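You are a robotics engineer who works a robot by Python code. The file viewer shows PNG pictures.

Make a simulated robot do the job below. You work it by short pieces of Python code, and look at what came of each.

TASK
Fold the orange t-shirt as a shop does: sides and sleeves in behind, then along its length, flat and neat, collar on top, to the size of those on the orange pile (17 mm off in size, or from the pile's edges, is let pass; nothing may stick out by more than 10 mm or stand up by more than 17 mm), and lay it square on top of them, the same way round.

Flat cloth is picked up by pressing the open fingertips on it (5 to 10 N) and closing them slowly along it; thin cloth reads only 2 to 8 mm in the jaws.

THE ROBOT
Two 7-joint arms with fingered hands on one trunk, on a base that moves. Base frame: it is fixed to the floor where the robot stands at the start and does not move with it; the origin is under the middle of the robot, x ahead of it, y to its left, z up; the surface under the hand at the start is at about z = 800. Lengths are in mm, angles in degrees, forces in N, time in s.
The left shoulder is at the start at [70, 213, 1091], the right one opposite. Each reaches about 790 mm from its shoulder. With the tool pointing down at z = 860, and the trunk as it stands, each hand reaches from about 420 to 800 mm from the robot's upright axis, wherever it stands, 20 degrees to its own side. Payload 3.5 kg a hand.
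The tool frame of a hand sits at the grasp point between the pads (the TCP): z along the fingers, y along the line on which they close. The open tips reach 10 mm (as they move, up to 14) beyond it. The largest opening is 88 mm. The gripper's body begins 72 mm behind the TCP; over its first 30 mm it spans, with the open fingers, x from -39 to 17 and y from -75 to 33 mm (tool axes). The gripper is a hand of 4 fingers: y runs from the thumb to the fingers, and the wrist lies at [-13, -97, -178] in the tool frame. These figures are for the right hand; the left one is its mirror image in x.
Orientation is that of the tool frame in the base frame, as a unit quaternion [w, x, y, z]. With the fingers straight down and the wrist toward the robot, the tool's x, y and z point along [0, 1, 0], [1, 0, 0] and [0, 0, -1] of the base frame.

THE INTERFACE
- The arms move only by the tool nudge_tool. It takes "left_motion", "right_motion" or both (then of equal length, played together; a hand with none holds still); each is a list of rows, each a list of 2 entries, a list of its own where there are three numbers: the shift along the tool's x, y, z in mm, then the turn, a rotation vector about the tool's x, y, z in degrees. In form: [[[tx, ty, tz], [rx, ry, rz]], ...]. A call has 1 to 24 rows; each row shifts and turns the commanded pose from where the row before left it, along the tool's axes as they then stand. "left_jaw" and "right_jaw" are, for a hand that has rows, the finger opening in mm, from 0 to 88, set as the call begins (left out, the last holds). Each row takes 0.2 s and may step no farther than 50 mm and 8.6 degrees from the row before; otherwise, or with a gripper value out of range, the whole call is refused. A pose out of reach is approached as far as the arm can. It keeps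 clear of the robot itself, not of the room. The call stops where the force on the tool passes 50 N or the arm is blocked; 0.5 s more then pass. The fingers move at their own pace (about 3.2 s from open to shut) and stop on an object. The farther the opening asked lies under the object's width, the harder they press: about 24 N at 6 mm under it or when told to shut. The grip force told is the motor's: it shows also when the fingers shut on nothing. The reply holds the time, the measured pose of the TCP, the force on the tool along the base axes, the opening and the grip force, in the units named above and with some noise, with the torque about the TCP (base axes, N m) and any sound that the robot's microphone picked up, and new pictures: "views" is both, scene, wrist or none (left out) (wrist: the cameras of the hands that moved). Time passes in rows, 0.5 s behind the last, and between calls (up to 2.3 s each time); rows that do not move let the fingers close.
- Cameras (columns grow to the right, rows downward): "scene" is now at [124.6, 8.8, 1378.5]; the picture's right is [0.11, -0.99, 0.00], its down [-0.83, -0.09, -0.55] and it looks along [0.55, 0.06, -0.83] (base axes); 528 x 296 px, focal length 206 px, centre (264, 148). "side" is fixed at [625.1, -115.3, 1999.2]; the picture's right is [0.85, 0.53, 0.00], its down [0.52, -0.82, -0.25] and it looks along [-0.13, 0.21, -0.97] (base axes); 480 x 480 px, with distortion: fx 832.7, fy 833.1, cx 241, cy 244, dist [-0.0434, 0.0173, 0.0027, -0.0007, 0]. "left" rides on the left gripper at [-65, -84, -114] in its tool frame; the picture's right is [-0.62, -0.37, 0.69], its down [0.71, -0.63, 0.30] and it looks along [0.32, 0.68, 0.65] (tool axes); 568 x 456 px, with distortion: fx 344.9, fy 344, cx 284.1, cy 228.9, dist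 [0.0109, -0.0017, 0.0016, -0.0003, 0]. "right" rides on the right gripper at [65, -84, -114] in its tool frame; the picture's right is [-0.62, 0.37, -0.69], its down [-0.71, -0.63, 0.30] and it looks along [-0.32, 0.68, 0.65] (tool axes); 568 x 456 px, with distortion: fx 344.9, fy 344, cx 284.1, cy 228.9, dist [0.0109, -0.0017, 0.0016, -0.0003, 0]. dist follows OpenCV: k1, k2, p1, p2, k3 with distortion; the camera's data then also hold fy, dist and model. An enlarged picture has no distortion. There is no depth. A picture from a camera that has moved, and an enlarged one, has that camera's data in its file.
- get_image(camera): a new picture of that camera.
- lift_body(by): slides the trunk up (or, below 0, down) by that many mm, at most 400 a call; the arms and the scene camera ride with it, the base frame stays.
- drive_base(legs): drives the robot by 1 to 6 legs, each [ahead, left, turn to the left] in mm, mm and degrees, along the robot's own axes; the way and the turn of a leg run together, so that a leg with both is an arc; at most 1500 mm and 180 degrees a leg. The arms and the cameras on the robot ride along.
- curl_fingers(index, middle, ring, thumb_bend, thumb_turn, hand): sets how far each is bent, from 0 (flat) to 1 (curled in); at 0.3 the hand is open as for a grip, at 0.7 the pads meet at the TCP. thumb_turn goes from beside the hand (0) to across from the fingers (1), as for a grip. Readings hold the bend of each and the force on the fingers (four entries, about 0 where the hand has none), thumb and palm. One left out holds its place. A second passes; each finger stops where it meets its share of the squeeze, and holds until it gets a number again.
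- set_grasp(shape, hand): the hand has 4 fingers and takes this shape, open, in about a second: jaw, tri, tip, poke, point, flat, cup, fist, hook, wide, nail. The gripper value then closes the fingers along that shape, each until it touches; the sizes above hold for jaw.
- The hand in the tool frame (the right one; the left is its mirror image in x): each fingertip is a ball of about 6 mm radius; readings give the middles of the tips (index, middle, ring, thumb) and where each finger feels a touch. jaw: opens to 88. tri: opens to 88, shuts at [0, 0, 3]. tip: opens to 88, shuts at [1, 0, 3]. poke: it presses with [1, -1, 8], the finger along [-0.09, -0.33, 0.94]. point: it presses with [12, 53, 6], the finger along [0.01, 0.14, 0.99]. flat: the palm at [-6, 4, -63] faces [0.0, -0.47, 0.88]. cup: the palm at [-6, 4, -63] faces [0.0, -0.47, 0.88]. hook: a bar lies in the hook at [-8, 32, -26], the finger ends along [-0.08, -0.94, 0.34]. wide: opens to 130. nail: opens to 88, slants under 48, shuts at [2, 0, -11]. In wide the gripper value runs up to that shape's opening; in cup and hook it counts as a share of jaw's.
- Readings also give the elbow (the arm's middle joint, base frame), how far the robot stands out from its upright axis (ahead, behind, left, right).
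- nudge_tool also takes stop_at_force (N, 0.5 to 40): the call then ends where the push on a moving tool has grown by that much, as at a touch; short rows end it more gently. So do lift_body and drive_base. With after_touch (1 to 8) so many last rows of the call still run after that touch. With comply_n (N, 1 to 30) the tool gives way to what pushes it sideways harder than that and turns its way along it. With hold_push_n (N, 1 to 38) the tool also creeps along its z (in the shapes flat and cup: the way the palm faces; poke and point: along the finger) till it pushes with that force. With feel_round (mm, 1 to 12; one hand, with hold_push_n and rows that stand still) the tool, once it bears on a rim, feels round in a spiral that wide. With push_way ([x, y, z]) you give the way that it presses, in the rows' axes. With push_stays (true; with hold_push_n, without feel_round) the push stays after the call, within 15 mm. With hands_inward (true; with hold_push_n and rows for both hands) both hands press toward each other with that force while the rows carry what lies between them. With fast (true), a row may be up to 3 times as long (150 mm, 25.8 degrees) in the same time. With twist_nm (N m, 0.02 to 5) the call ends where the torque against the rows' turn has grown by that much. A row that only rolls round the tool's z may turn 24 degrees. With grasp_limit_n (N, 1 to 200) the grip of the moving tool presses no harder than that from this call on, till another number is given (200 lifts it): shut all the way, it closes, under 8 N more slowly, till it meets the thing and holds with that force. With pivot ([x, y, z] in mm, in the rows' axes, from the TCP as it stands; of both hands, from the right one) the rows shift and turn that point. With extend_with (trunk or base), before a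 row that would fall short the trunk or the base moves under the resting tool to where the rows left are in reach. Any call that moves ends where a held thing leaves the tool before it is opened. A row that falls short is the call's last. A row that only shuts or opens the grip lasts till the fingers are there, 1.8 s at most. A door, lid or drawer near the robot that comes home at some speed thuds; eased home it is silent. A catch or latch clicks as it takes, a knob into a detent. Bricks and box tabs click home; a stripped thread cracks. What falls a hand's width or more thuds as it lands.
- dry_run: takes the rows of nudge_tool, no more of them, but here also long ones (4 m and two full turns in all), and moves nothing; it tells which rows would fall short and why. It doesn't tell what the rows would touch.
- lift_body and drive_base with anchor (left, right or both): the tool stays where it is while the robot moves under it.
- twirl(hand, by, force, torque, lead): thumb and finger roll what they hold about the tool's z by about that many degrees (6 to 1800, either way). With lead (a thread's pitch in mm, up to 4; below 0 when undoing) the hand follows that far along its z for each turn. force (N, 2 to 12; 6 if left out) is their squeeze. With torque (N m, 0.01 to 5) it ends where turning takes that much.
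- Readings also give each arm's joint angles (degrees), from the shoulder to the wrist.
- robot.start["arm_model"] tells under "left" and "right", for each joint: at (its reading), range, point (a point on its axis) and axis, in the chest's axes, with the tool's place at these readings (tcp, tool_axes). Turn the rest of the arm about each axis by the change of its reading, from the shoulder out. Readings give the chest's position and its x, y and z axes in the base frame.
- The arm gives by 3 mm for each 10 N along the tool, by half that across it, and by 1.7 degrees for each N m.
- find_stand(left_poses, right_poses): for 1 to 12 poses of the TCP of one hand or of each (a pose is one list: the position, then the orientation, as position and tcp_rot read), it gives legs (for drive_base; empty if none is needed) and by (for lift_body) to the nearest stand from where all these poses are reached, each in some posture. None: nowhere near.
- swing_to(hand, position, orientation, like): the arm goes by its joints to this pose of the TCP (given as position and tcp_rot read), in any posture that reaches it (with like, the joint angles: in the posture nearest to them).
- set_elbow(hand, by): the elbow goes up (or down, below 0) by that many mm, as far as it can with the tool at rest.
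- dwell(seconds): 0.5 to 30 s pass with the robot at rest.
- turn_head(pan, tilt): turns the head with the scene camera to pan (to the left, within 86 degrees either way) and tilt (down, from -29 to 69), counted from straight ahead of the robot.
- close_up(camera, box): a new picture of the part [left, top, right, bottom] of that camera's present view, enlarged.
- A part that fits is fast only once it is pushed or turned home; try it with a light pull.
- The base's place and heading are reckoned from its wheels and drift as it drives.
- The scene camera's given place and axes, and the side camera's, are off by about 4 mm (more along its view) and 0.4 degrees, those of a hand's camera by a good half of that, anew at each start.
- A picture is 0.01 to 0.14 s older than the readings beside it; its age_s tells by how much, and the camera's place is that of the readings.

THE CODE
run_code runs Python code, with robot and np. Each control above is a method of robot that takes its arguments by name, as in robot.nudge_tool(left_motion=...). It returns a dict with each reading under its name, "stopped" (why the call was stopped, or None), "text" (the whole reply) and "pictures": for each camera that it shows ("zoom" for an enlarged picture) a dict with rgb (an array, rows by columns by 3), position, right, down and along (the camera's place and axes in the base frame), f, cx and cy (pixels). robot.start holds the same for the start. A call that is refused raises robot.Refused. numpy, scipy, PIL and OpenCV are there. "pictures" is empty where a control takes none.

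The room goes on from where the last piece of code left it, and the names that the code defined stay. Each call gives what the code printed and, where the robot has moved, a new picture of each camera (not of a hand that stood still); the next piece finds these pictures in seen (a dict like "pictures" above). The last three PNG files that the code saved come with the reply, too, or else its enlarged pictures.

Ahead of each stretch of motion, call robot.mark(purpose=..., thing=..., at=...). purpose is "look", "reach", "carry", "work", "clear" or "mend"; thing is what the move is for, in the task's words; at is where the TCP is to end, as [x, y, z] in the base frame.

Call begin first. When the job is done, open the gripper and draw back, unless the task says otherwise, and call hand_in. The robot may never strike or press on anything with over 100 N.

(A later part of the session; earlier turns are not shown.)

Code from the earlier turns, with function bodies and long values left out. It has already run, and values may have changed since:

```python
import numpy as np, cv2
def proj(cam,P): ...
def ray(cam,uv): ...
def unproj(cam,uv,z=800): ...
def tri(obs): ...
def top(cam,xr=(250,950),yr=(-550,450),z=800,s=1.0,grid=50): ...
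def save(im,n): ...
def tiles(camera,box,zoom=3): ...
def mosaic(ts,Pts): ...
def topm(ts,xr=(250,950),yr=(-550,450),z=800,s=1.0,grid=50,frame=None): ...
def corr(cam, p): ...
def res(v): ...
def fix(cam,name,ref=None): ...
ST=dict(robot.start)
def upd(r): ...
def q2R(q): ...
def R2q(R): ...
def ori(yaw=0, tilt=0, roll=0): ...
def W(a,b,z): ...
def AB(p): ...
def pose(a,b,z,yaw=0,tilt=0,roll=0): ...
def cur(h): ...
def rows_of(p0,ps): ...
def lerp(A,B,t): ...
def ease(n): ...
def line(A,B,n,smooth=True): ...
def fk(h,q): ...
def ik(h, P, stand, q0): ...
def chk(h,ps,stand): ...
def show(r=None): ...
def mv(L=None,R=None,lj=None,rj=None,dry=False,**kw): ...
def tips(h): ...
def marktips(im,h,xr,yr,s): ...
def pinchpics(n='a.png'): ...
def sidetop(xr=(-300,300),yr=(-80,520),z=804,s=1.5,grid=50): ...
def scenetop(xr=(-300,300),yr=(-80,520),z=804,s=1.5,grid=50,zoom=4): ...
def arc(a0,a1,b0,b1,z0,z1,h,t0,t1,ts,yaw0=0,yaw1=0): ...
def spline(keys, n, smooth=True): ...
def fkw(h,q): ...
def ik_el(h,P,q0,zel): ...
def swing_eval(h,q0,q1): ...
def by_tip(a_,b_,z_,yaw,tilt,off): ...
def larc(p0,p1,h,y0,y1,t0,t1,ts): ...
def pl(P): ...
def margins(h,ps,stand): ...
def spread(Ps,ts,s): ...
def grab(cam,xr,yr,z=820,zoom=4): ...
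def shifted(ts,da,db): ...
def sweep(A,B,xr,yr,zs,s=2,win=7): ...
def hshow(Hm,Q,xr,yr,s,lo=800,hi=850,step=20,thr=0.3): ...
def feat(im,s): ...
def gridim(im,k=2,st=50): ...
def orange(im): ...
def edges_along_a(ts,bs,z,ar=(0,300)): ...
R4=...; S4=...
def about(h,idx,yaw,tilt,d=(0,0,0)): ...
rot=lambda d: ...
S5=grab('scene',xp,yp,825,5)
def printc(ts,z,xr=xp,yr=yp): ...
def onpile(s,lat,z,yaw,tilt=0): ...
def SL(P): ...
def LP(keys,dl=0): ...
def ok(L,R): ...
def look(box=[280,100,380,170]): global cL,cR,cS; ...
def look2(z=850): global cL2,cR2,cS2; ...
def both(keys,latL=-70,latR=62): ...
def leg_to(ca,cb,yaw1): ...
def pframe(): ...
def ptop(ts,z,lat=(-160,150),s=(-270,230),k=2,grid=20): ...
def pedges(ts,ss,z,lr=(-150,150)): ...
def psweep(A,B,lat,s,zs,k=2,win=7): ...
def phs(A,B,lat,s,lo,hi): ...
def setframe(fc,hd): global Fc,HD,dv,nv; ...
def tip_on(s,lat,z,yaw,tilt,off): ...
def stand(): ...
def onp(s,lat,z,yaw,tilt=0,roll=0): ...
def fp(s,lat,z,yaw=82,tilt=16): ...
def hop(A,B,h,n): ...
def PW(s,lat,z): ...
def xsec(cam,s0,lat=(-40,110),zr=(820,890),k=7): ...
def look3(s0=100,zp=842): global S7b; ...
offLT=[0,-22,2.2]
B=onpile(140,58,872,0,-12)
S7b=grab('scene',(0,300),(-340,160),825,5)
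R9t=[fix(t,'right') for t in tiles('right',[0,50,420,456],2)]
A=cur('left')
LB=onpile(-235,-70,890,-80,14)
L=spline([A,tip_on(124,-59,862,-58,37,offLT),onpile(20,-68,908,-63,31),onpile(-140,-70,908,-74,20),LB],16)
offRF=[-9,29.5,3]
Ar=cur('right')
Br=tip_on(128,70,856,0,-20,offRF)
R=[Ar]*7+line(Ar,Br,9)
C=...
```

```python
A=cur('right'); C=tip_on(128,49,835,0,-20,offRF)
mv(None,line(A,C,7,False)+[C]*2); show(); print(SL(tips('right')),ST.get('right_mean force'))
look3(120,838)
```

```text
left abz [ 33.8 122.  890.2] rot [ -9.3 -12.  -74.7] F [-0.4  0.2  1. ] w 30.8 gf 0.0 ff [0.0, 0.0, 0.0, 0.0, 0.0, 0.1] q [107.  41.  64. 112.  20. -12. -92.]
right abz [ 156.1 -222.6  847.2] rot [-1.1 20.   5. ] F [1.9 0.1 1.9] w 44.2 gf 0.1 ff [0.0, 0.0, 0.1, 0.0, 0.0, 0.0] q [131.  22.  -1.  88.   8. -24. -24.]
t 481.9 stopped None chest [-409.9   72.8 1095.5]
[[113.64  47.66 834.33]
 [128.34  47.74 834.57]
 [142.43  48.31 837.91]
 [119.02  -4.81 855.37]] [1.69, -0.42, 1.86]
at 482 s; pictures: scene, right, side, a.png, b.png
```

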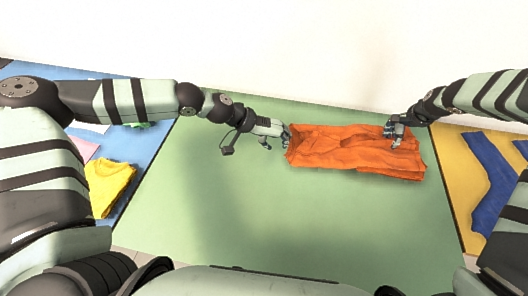

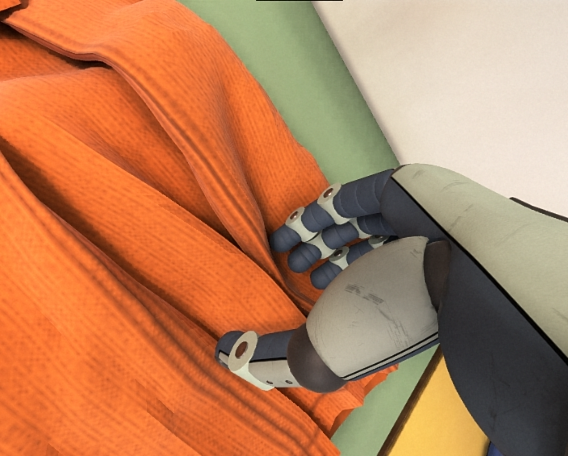

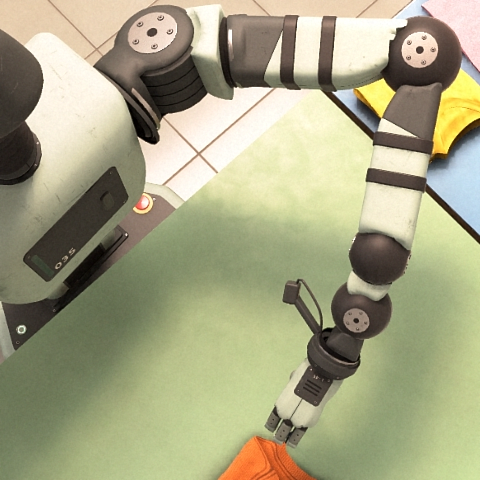

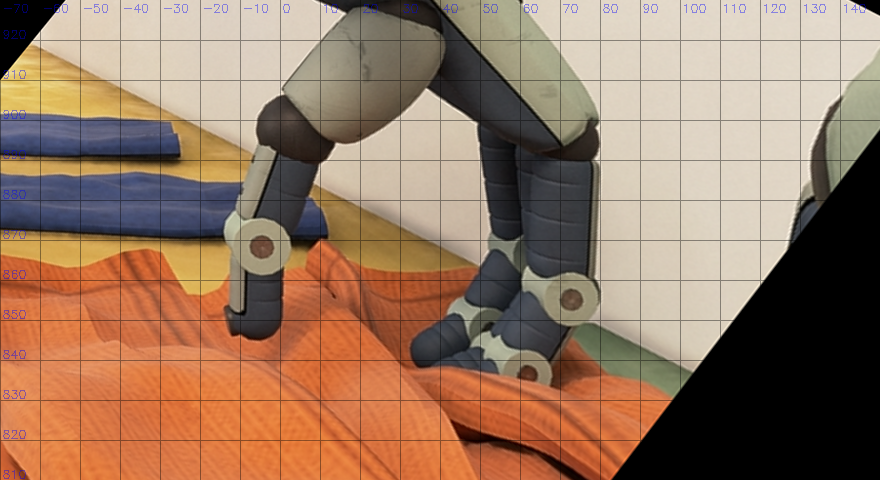

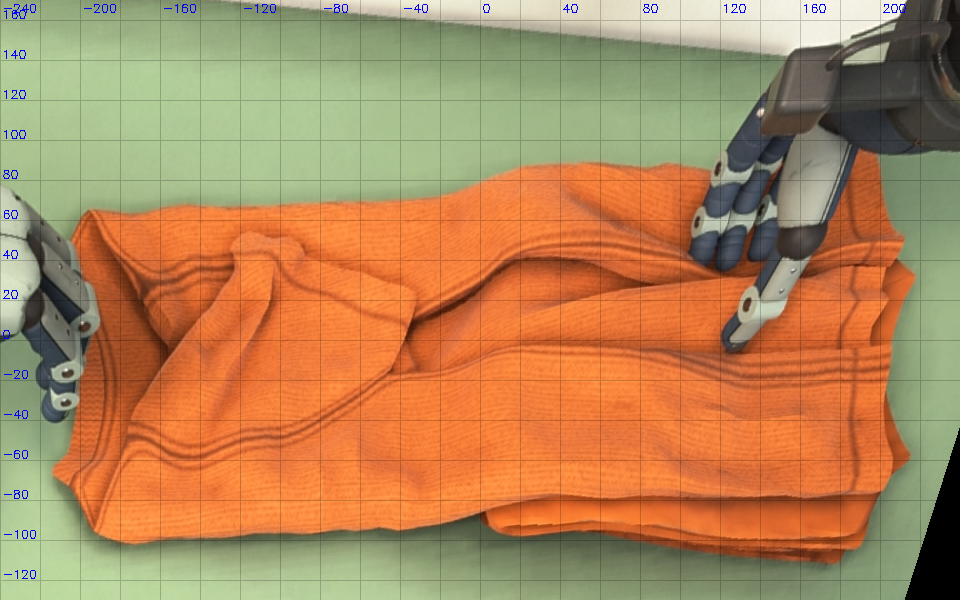

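```python
A=cur('right'); B=tip_on(152,5,835,0,-16,offRF); C=tip_on(154,-8,835,0,-16,offRF)
robot.mark(purpose='work',thing='panel of the orange t-shirt',at=[float(x) for x in C[0]])
R=hop(A,B,26,11)+[B]*2
if ok(None,R):
    mv(None,R); show(); print(ST.get('right_mean force'))
    mv(None,line(B,C,6,False)+[C]*2); show(); print(SL(tips('right')),ST.get('right_mean force'))
look3(150,838)
```

```text
left abz [ 33.7 121.8 890.2] rot [ -9.3 -12.  -74.7] F [-0.3  0.5  1.4] w 30.8 gf 0.0 ff [0.0, 0.0, 0.1, 0.0, 0.1, 0.1] q [107.  40.  64. 112.  20. -12. -92.]
right abz [ 114.  -249.8  846.3] rot [-0.3 16.   5.1] F [0.6 0.1 1.3] w 43.6 gf 0.0 ff [0.0, 0.1, 0.0, 0.1, 0.0, 0.0] q [139.  28.  -7. 101.   6. -13. -30.]
t 484.6 stopped None chest [-410.3   72.6 1095.5]
[0.65, 0.12, 1.14]
left abz [ 33.7 121.8 890.3] rot [ -9.3 -12.  -74.7] F [-0.4  0.7  1.1] w 30.8 gf 0.1 ff [0.0, 0.0, 0.0, 0.0, 0.0, 0.0] q [107.  40.  64. 112.  20. -12. -92.]
right abz [ 100.6 -254.3  846.1] rot [-0.8 15.9  5.1] F [1.3 0.  1.1] w 44.1 gf 0.1 ff [0.0, 0.0, 0.0, 0.1, 0.0, 0.0] q [141.  28.  -9. 104.   6. -11. -31.]
t 486.3 stopped None chest [-410.3   72.6 1095.5]
[[140.75  -8.89 835.33]
 [154.95  -9.48 835.33]
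 [169.04  -9.11 838.7 ]
 [145.77 -63.41 852.33]] [1.21, -0.15, 1.14]
at 486 s; pictures: scene, right, side, a.png, b.png
```

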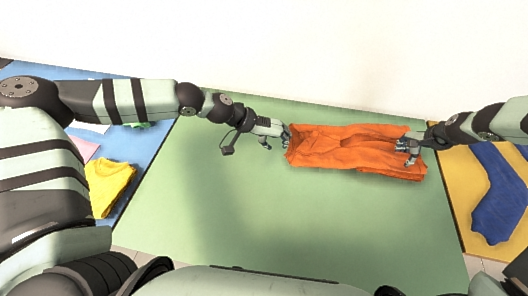

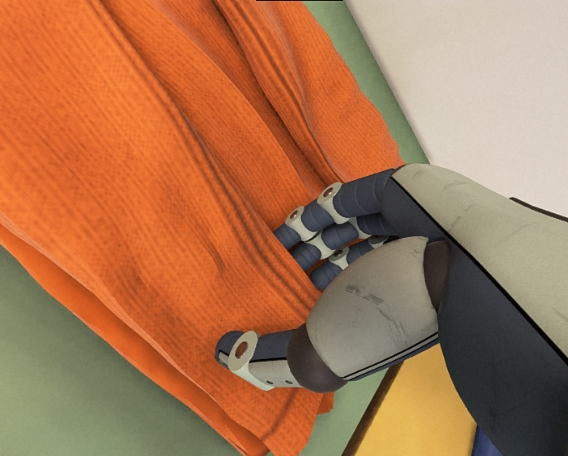

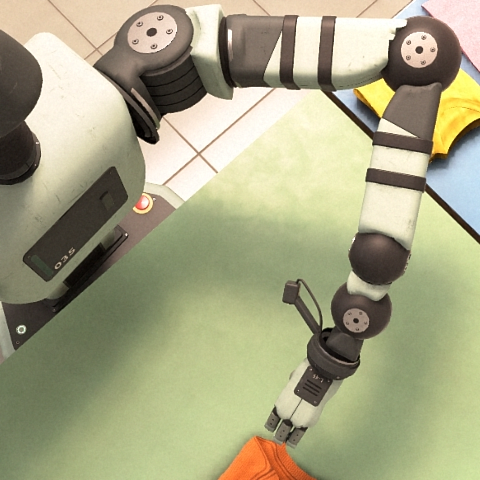

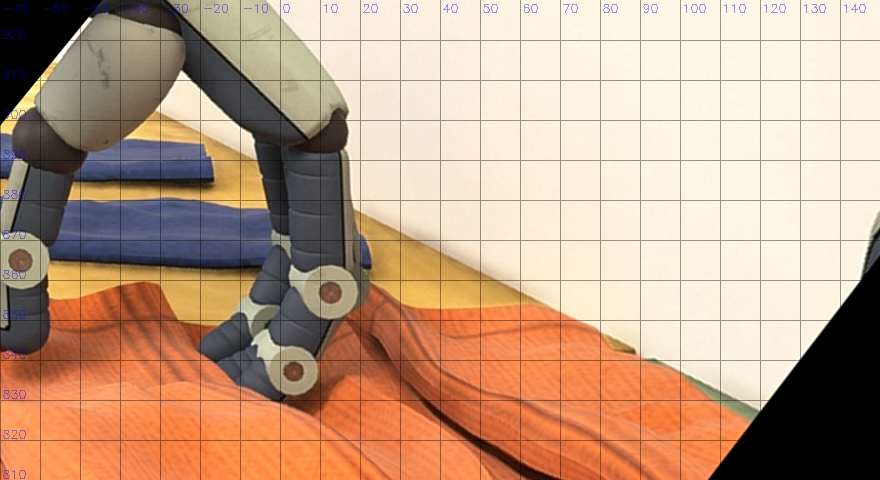

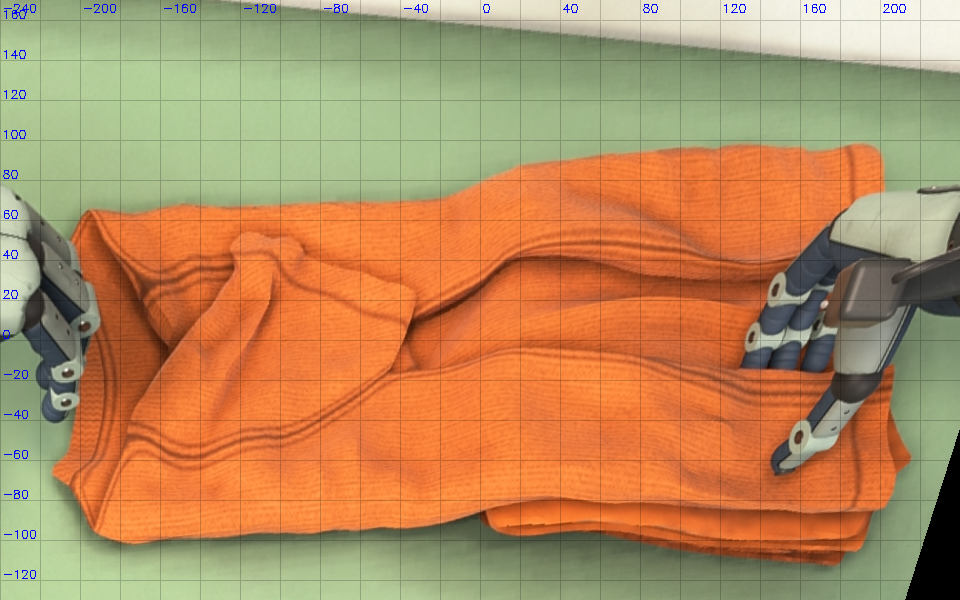

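```python
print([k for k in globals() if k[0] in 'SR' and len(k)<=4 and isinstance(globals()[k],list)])
for nm in ('S4','S5','R4'):
    T=globals()[nm]; print(nm,SL(np.array(T[0]['position'])).round(0))
save(np.vstack([ptop(S4,828,lat=(-130,130),s=(-40,260),k=2),ptop(S5,828,lat=(-130,130),s=(-40,260),k=2)]),'a.png')
save(np.vstack([ptop(R4,828,lat=(-130,130),s=(-40,260),k=2),ptop(S7b,828,lat=(-130,130),s=(-40,260),k=2)]),'b.png')
```

```text
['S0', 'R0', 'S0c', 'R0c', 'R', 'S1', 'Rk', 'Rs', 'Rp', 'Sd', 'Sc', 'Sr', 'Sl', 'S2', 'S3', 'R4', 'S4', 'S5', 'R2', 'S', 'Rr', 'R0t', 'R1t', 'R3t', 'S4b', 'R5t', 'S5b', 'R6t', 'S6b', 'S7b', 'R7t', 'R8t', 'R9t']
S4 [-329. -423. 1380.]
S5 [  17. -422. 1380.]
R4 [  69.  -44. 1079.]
at 486 s; pictures: a.png, b.png
```

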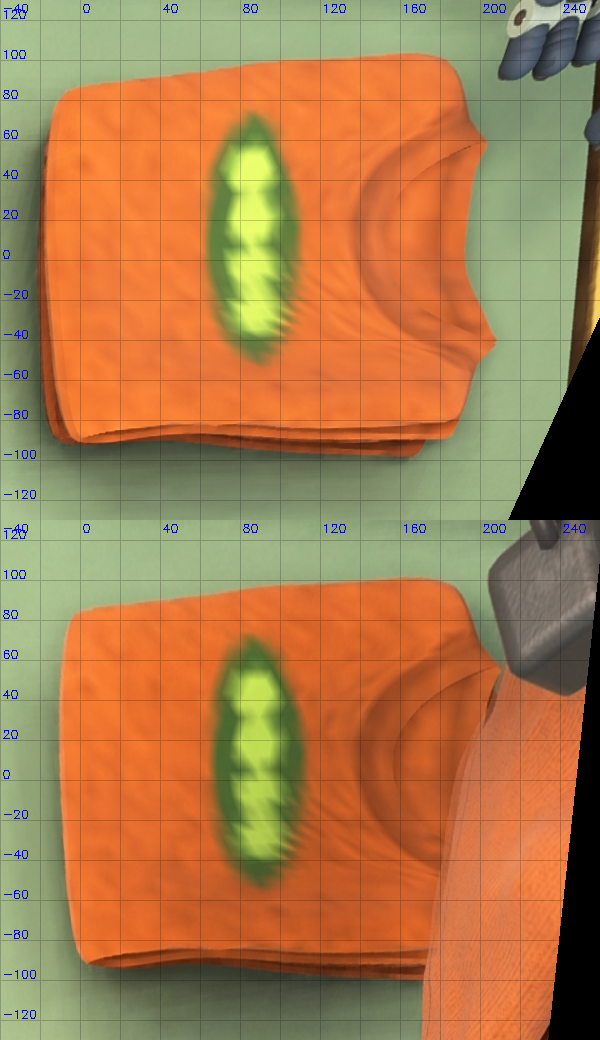

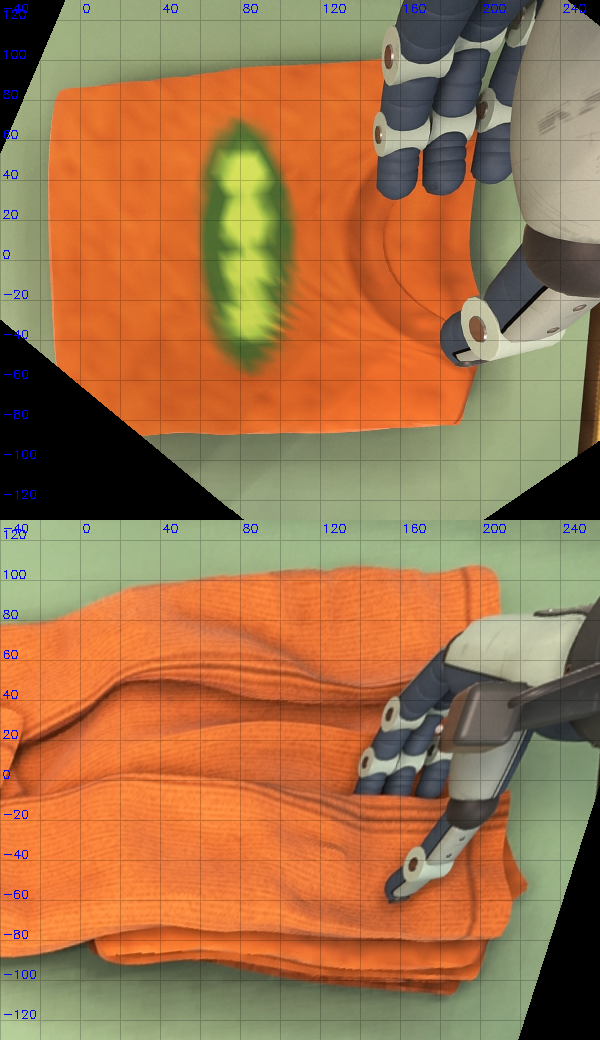

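```python
A=cur('right'); C=tip_on(155,-16,834.5,0,-16,offRF)
mv(None,line(A,C,4,False)+[C])
A=cur('right'); B=onpile(120,-20,905,15,-12)
robot.mark(purpose='clear',thing='orange t-shirt',at=[float(x) for x in B[0]])
R=spline([A,tip_on(155,-12,858,0,-16,offRF),B],8)
if ok(None,R): mv(None,R,rj=36)
show()
S7b=grab('scene',(0,300),(-340,160),825,5)
save(ptop(S7b,838,lat=(-130,130),s=(-240,240),k=2),'b.png')
R9t=[fix(t,'right') for t in tiles('right',[0,0,420,456],2)]
save(ptop(R9t,838,lat=(-120,130),s=(-60,240),k=3),'c.png')
cl=fix(robot.close_up(camera='left',box=[200,55,360,183])['pictures']['zoom'],'left')
save(xsec(cl,110,lat=(-130,130),zr=(790,900),k=4),'a.png')
```

```text
left abz [ 33.7 121.9 890.2] rot [ -9.3 -12.  -74.7] F [-0.1  0.2  0.9] w 30.8 gf 0.1 ff [0.0, 0.0, 0.1, 0.0, 0.0, 0.1] q [106.  40.  64. 112.  20. -12. -92.]
right abz [ 114.5 -227.1  905.4] rot [-2.2 12.3 20. ] F [ 0.6 -0.2  0.3] w 34.8 gf 0.0 ff [0.0, 0.0, 0.0, 0.0, 0.1, 0.1] q [148.  27.  -8. 104.   3. -19. -42.]
t 489.6 stopped None chest [-410.3   72.7 1095.7]
at 490 s; pictures: scene, right, side, b.png, c.png, a.png
```

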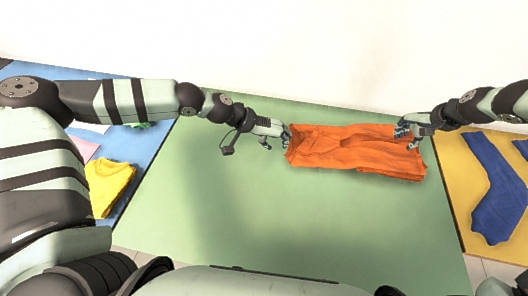

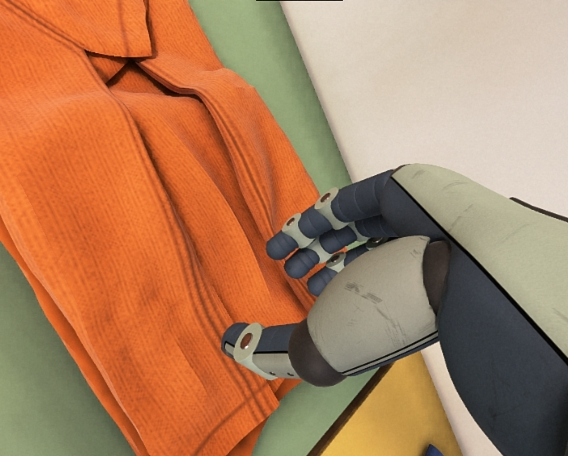

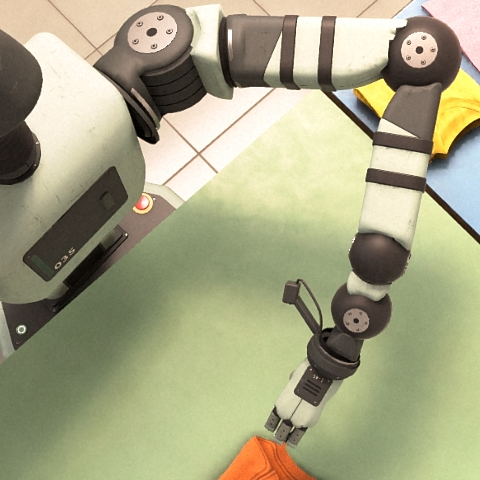

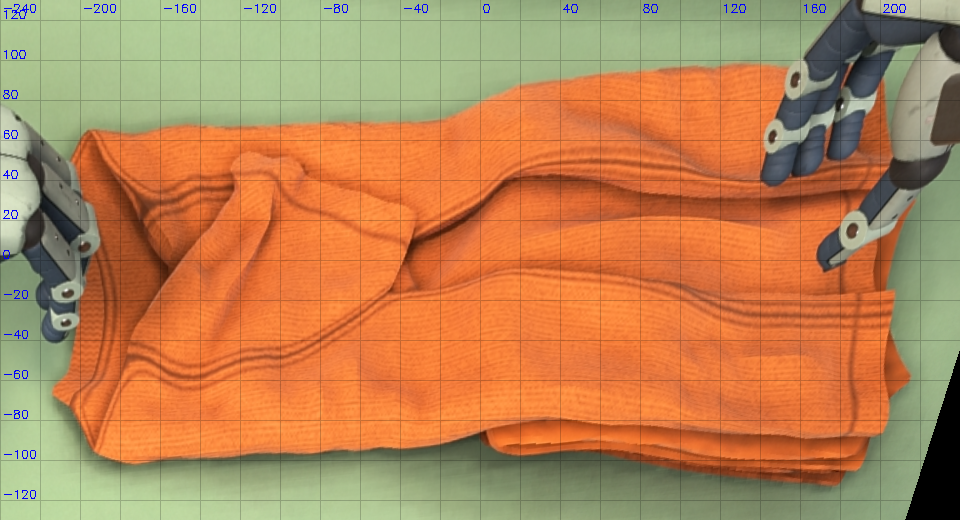

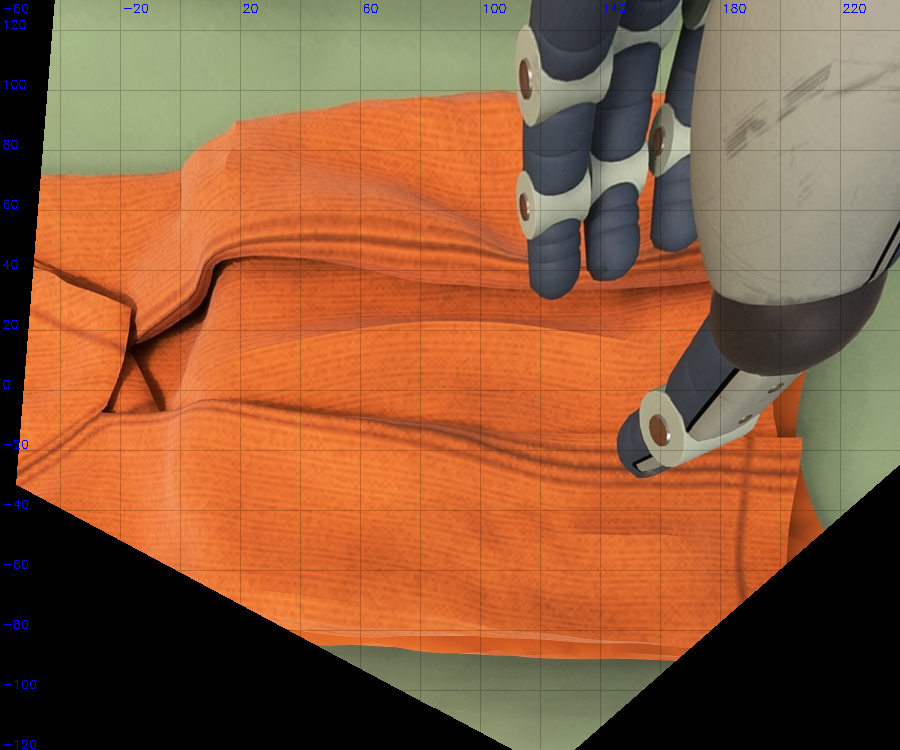

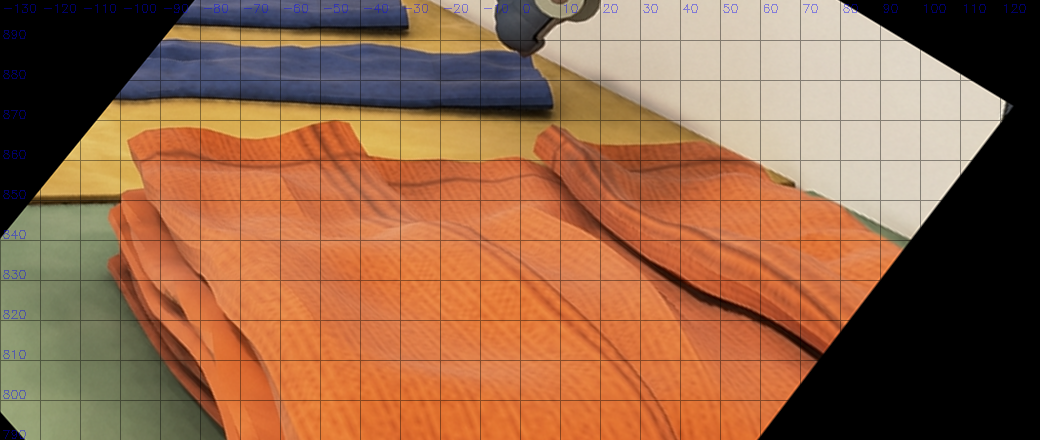

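```python
offRF=[-9,24.5,3]
A=cur('right'); B=tip_on(143,31,834.5,0,-18,offRF); C=tip_on(143,17,835,0,-18,offRF)
robot.mark(purpose='work',thing='far side of the orange t-shirt',at=[float(x) for x in C[0]])
R=spline([A,tip_on(141,30,868,3,-17,offRF),tip_on(143,31,850,0,-18,offRF),B],10)+[B]*2
if ok(None,R):
    mv(None,R); show(); print(ST.get('right_mean force'))
    mv(None,line(B,C,6,False)+[C]*2); show(); print(SL(tips('right')),ST.get('right_mean force'))
S7b=grab('scene',(0,300),(-340,160),825,5)
save(ptop(S7b,838,lat=(-130,130),s=(-240,240),k=2),'b.png')
```

```text
left abz [ 33.7 121.9 890.3] rot [ -9.3 -12.  -74.7] F [-0.1 -0.   1. ] w 30.8 gf 0.1 ff [0.1, 0.1, 0.0, 0.1, 0.0, 0.0] q [107.  41.  64. 112.  20. -11. -92.]
right abz [ 143.8 -239.3  845.6] rot [-0.6 17.9  4.8] F [0.6 0.2 1.3] w 34.8 gf 0.1 ff [0.0, 0.1, 0.0, 0.0, 0.0, 0.0] q [133.  26.  -3.  92.   8. -19. -27.]
t 492.0 stopped None chest [-410.2   72.7 1095.8]
[0.77, -0.09, 1.2]
left abz [ 33.7 121.9 890.2] rot [ -9.3 -12.  -74.7] F [-0.1  0.1  1. ] w 30.8 gf 0.1 ff [0.0, 0.0, 0.0, 0.1, 0.0, 0.0] q [107.  41.  64. 112.  20. -12. -92.]
right abz [ 130.4 -239.3  845. ] rot [-0.6 17.9  4.8] F [1.5 0.3 1.3] w 35.8 gf 0.1 ff [0.1, 0.0, 0.0, 0.0, 0.1, 0.0] q [135.  26.  -4.  96.   8. -17. -28.]
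t 494.1 stopped None chest [-410.1   72.7 1095.7]
[[129.01  17.03 834.85]
 [142.71  16.11 834.68]
 [157.12  17.79 837.66]
 [133.43 -29.71 850.55]] [1.45, -0.19, 1.36]
at 494 s; pictures: scene, right, side, b.png
```

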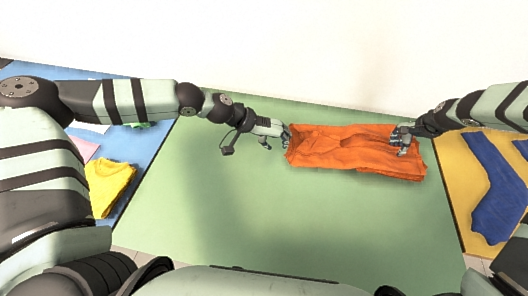

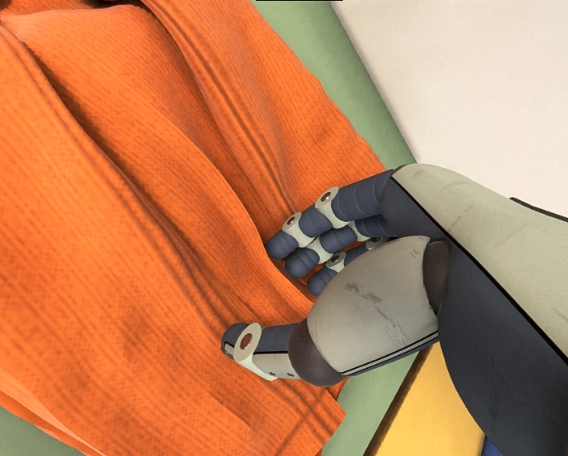

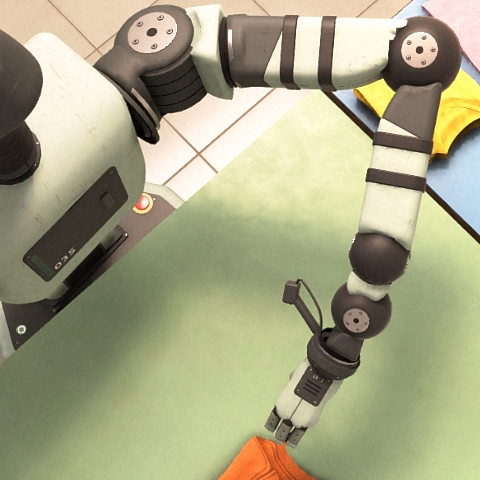

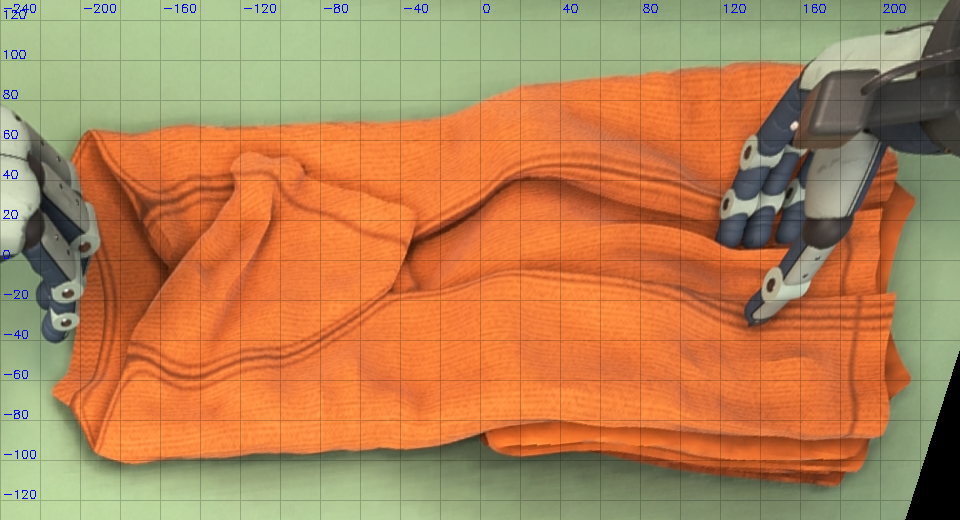

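```python
cl=fix(robot.close_up(camera='left',box=[205,60,345,172])['pictures']['zoom'],'left')
print(SL(np.array(cl['position'])))
save(xsec(cl,200,lat=(-130,130),zr=(780,880),k=4),'a.png')
R9t=[fix(t,'right') for t in tiles('right',[0,0,420,456],2)]
print(SL(np.array(R9t[0]['position'])))
save(ptop(R9t,838,lat=(-120,130),s=(-60,240),k=3),'c.png')
save(ptop(S7b,838,lat=(-120,130),s=(-60,240),k=3),'b.png')
```

```text
[-332.58 -153.18  984.91]
[ 70.67 -49.29 974.63]
at 494 s; pictures: a.png, c.png, b.png
```

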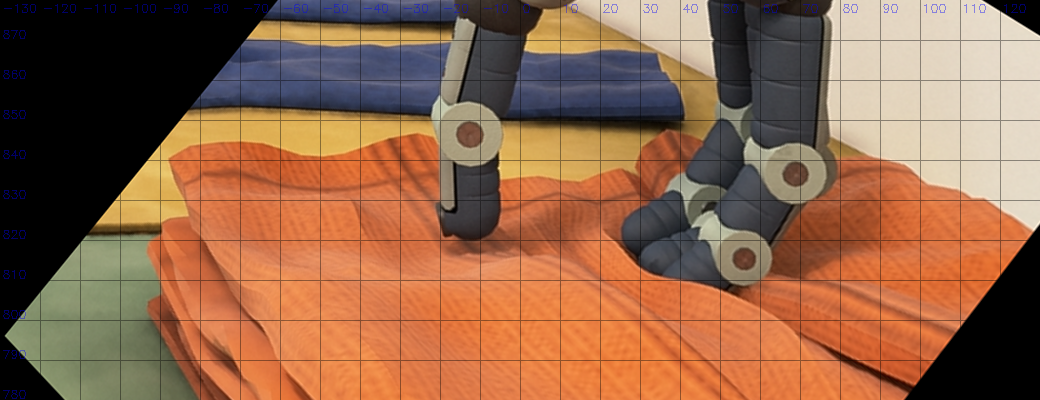

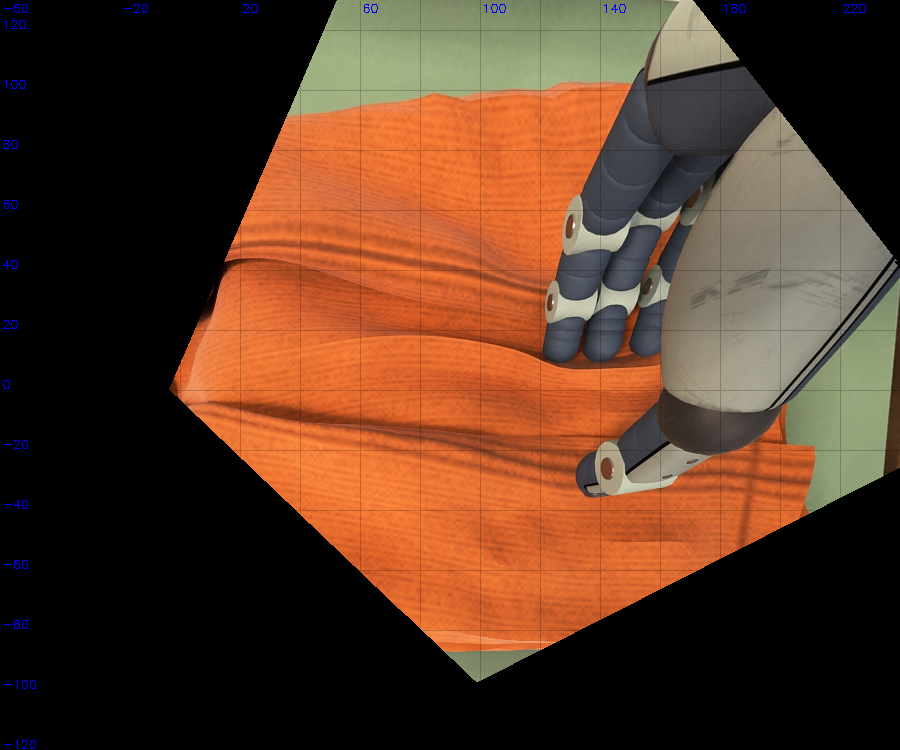

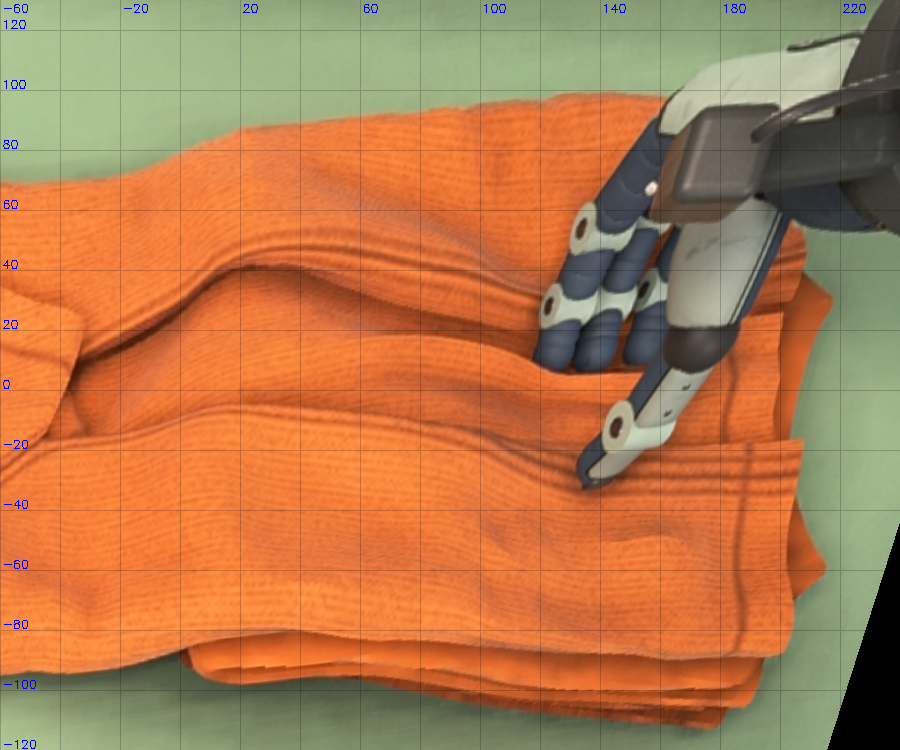

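```python
A=cur('right'); C=tip_on(145,6,835,0,-18,offRF)
mv(None,line(A,C,5,False)+[C])
A=cur('right'); B=onpile(40,10,925,35,-12)
robot.mark(purpose='reach',thing='far shoulder of the orange t-shirt',at=[float(x) for x in onpile(-185,55,815,84,-15)[0]])
R=spline([A,tip_on(144,7,862,0,-17,offRF),onpile(105,-5,900,12,-15),B],12)
if ok(None,R): mv(None,R)
show()
S7b=grab('scene',(0,300),(-340,160),825,5)
save(ptop(S7b,838,lat=(-130,130),s=(-240,240),k=2),'b.png')
R9t=[fix(t,'right') for t in tiles('right',[0,0,420,456],2)]
save(ptop(R9t,815,lat=(-120,130),s=(-240,100),k=3),'c.png')
cl=fix(robot.close_up(camera='left',box=[205,60,345,172])['pictures']['zoom'],'left')
save(xsec(cl,200,lat=(-130,130),zr=(780,880),k=4),'a.png')
```

```text
left abz [ 33.6 122.2 890.2] rot [ -9.3 -12.1 -74.7] F [-0.5 -0.3  0.9] w 30.8 gf 0.0 ff [0.0, 0.0, 0.0, 0.0, 0.1, 0.1] q [107.  40.  64. 112.  20. -12. -92.]
right abz [ 137.3 -144.3  925. ] rot [-4.1 11.7 39.8] F [ 0.8 -0.3  0.3] w 36.3 gf 0.0 ff [0.0, 0.1, 0.0, 0.0, 0.0, 0.1] q [144.  20.   0.  98.  -3. -28. -48.]
t 498.3 stopped None chest [-410.2   73.1 1095.7]
at 498 s; pictures: scene, right, side, b.png, c.png, a.png
```

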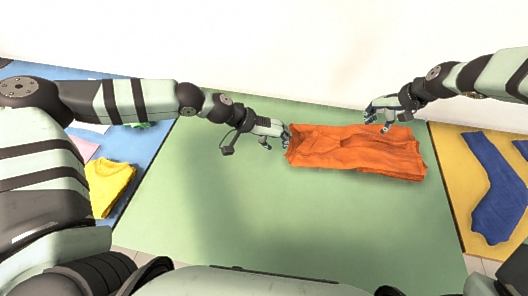

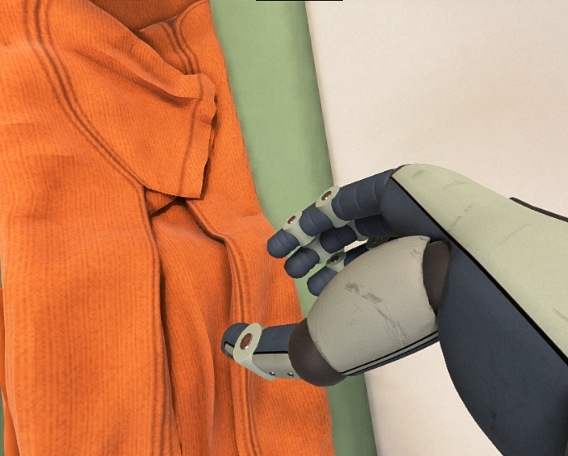

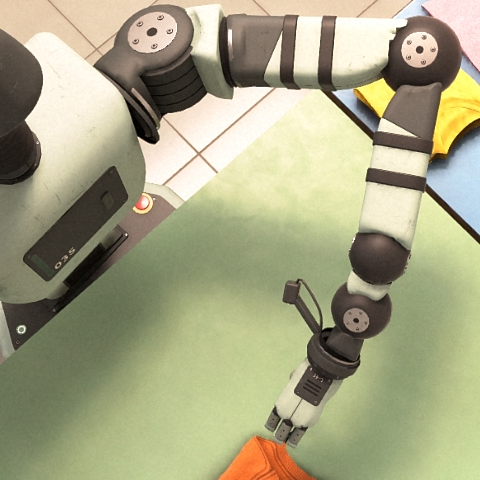

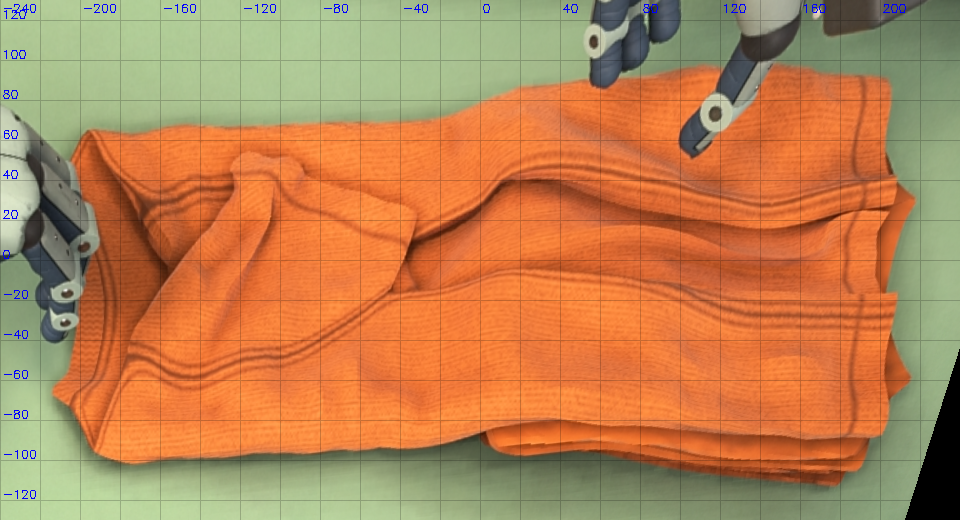

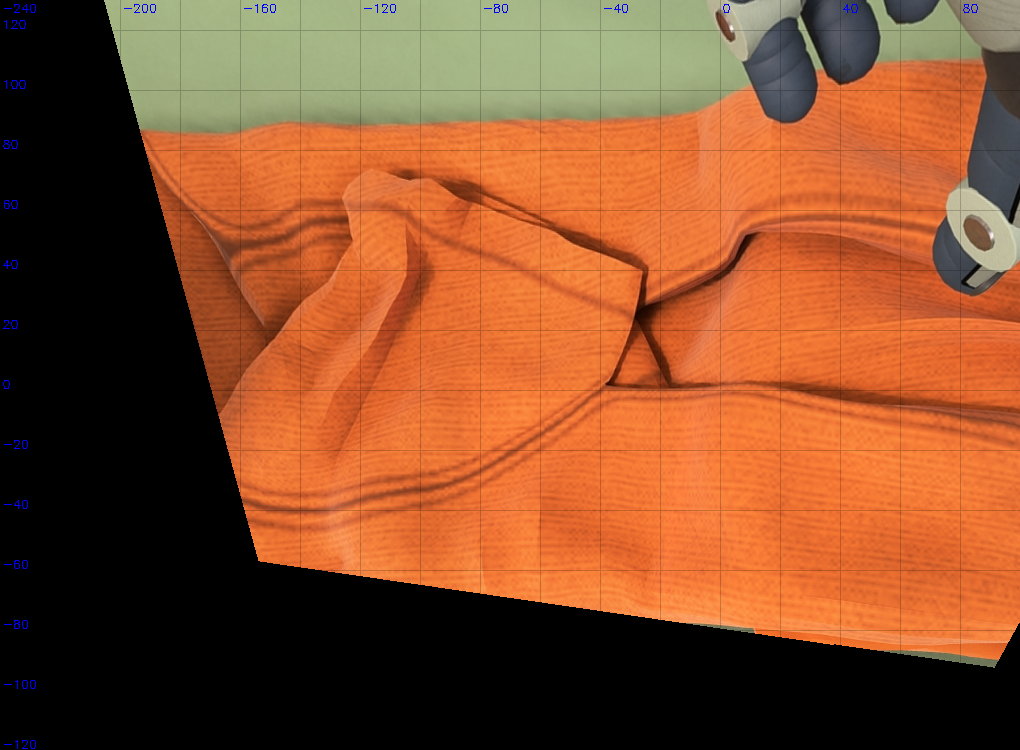

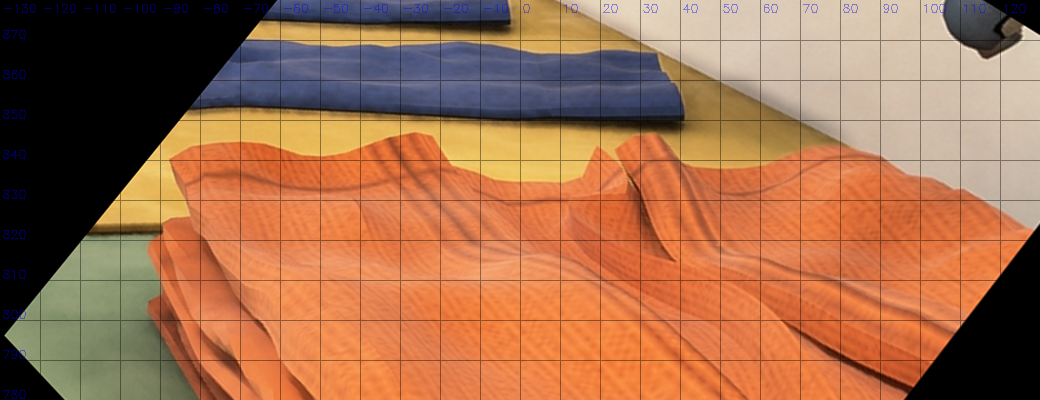

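```python
save(ptop(S7b,810,lat=(-120,120),s=(-250,20),k=4),'a.png')
Lt=[fix(t,'left') for t in tiles('left',[200,150,440,420],2)]
save(ptop(Lt,810,lat=(-120,120),s=(-250,20),k=3),'b.png')
Sd_=[fix(t,'side') for t in tiles('side',[200,400,360,480],4)]
save(ptop(Sd_,810,lat=(-120,120),s=(-250,20),k=3),'c.png')
```

```text
at 498 s; pictures: a.png, b.png, c.png
```

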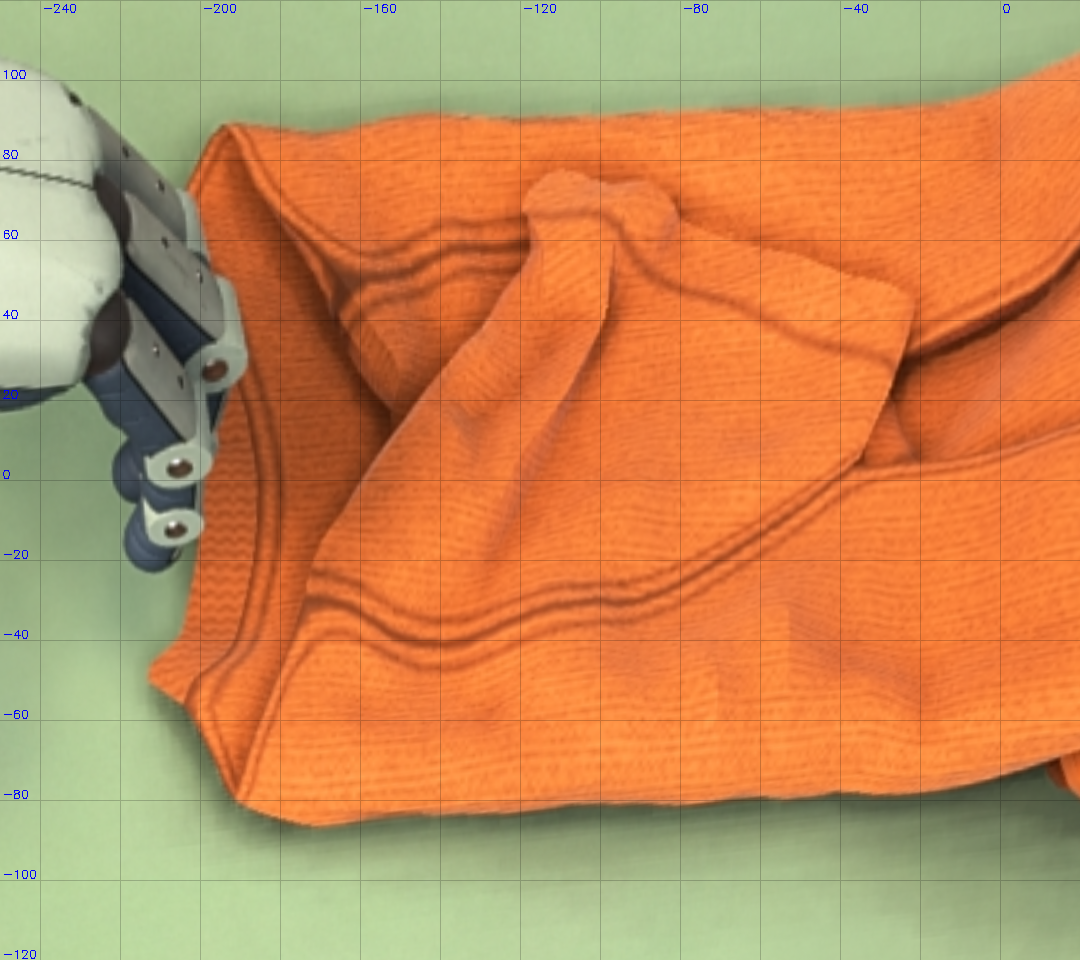

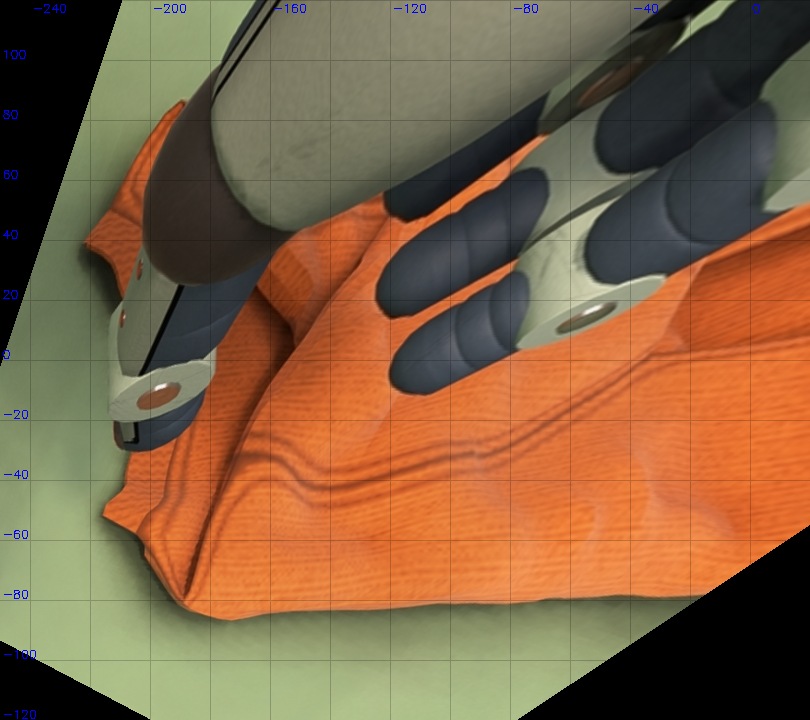

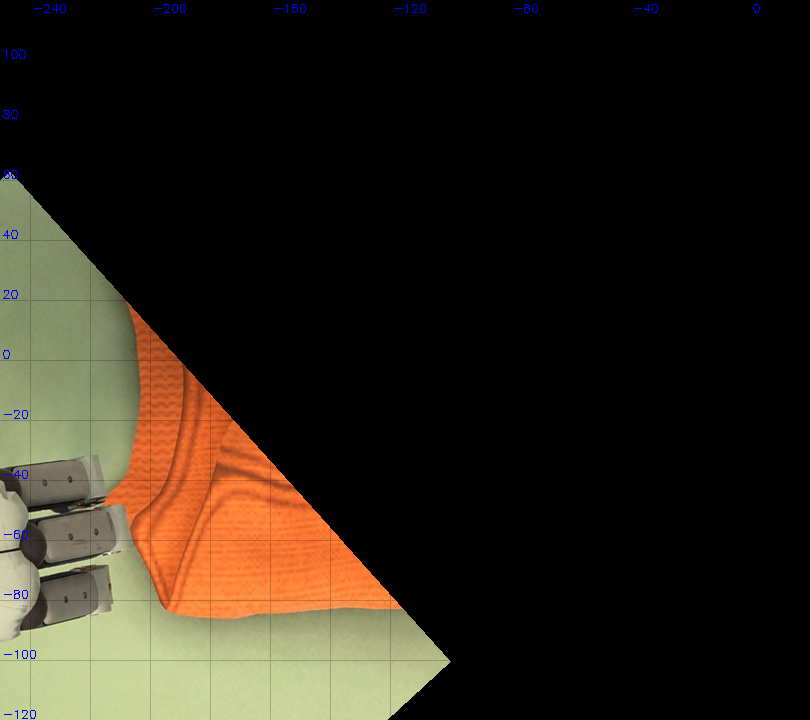

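```python
LB=onpile(-171,-60,838,-80,0); RB=onpile(-168,60,842,80,0)
L=spline([cur('left'),onpile(-195,-64,872,-80,6),LB],16)
R=spline([cur('right'),onpile(-60,40,915,60,-6),onpile(-150,58,880,77,-1),RB],16)
print(margins('right',[RB,onpile(-168,60,808,80,0)],stand()),margins('left',[LB,onpile(-171,-60,805,-80,0)],stand()))
robot.mark(purpose='reach',thing='shoulders of the orange t-shirt',at=[float(x) for x in onpile(-171,-60,808,-80,0)[0]])
if ok(L,R):
    mv(L,R,lj=34,rj=34); show(); print(SL(tips('left')),SL(tips('right')))
    Lt=[fix(t,'left') for t in tiles('left',[200,150,540,456],2)]
    Rt=[fix(t,'right') for t in tiles('right',[30,120,380,456],2)]
    def marks(im,h,lat,s,k):
        for t in SL(tips(h)): cv2.circle(im,(int((t[0]-s[0])*k),int((lat[1]-t[1])*k)),6*k,(0,255,255),1)
        return im
    save(marks(ptop(Lt,808,lat=(-110,20),s=(-240,-110),k=5),'left',(-110,20),(-240,-110),5),'a.png')
    save(marks(ptop(Rt,808,lat=(-10,120),s=(-240,-110),k=5),'right',(-10,120),(-240,-110),5),'b.png')
```

```text
['0/j2:7/el69', '0/j2:6/el66'] ['0/j2:18/el98', '0/j2:17/el96']
left abz [ 49.5  58.6 837.6] rot [  0.1   0.4 -75.1] F [0.2 0.1 0.9] w 33.7 gf 0.0 ff [0.1, 0.0, 0.0, 0.0, 0.1, 0.1] q [105.  17.  63.  98.  29.  -9. -84.]
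right abz [170.5  65.4 841.7] rot [-0.1 -0.3 84.8] F [-0.1  0.2 -0.3] w 34.6 gf 0.1 ff [0.0, 0.0, 0.1, 0.1, 0.0, 0.0] q [114.   7.  17.  71. -22. -35. -66.]
t 502.0 stopped None chest [-409.1   73.1 1095.4]
[[-147.21  -60.29  834.97]
 [-149.13  -46.42  834.84]
 [-151.84  -33.69  837.92]
 [-193.39  -63.78  835.84]] [[-190.07   60.52  839.04]
 [-187.36   74.97  838.8 ]
 [-185.66   88.27  841.34]
 [-144.07   57.48  839.74]]
at 502 s; pictures: scene, right, left, side, a.png, b.png
```

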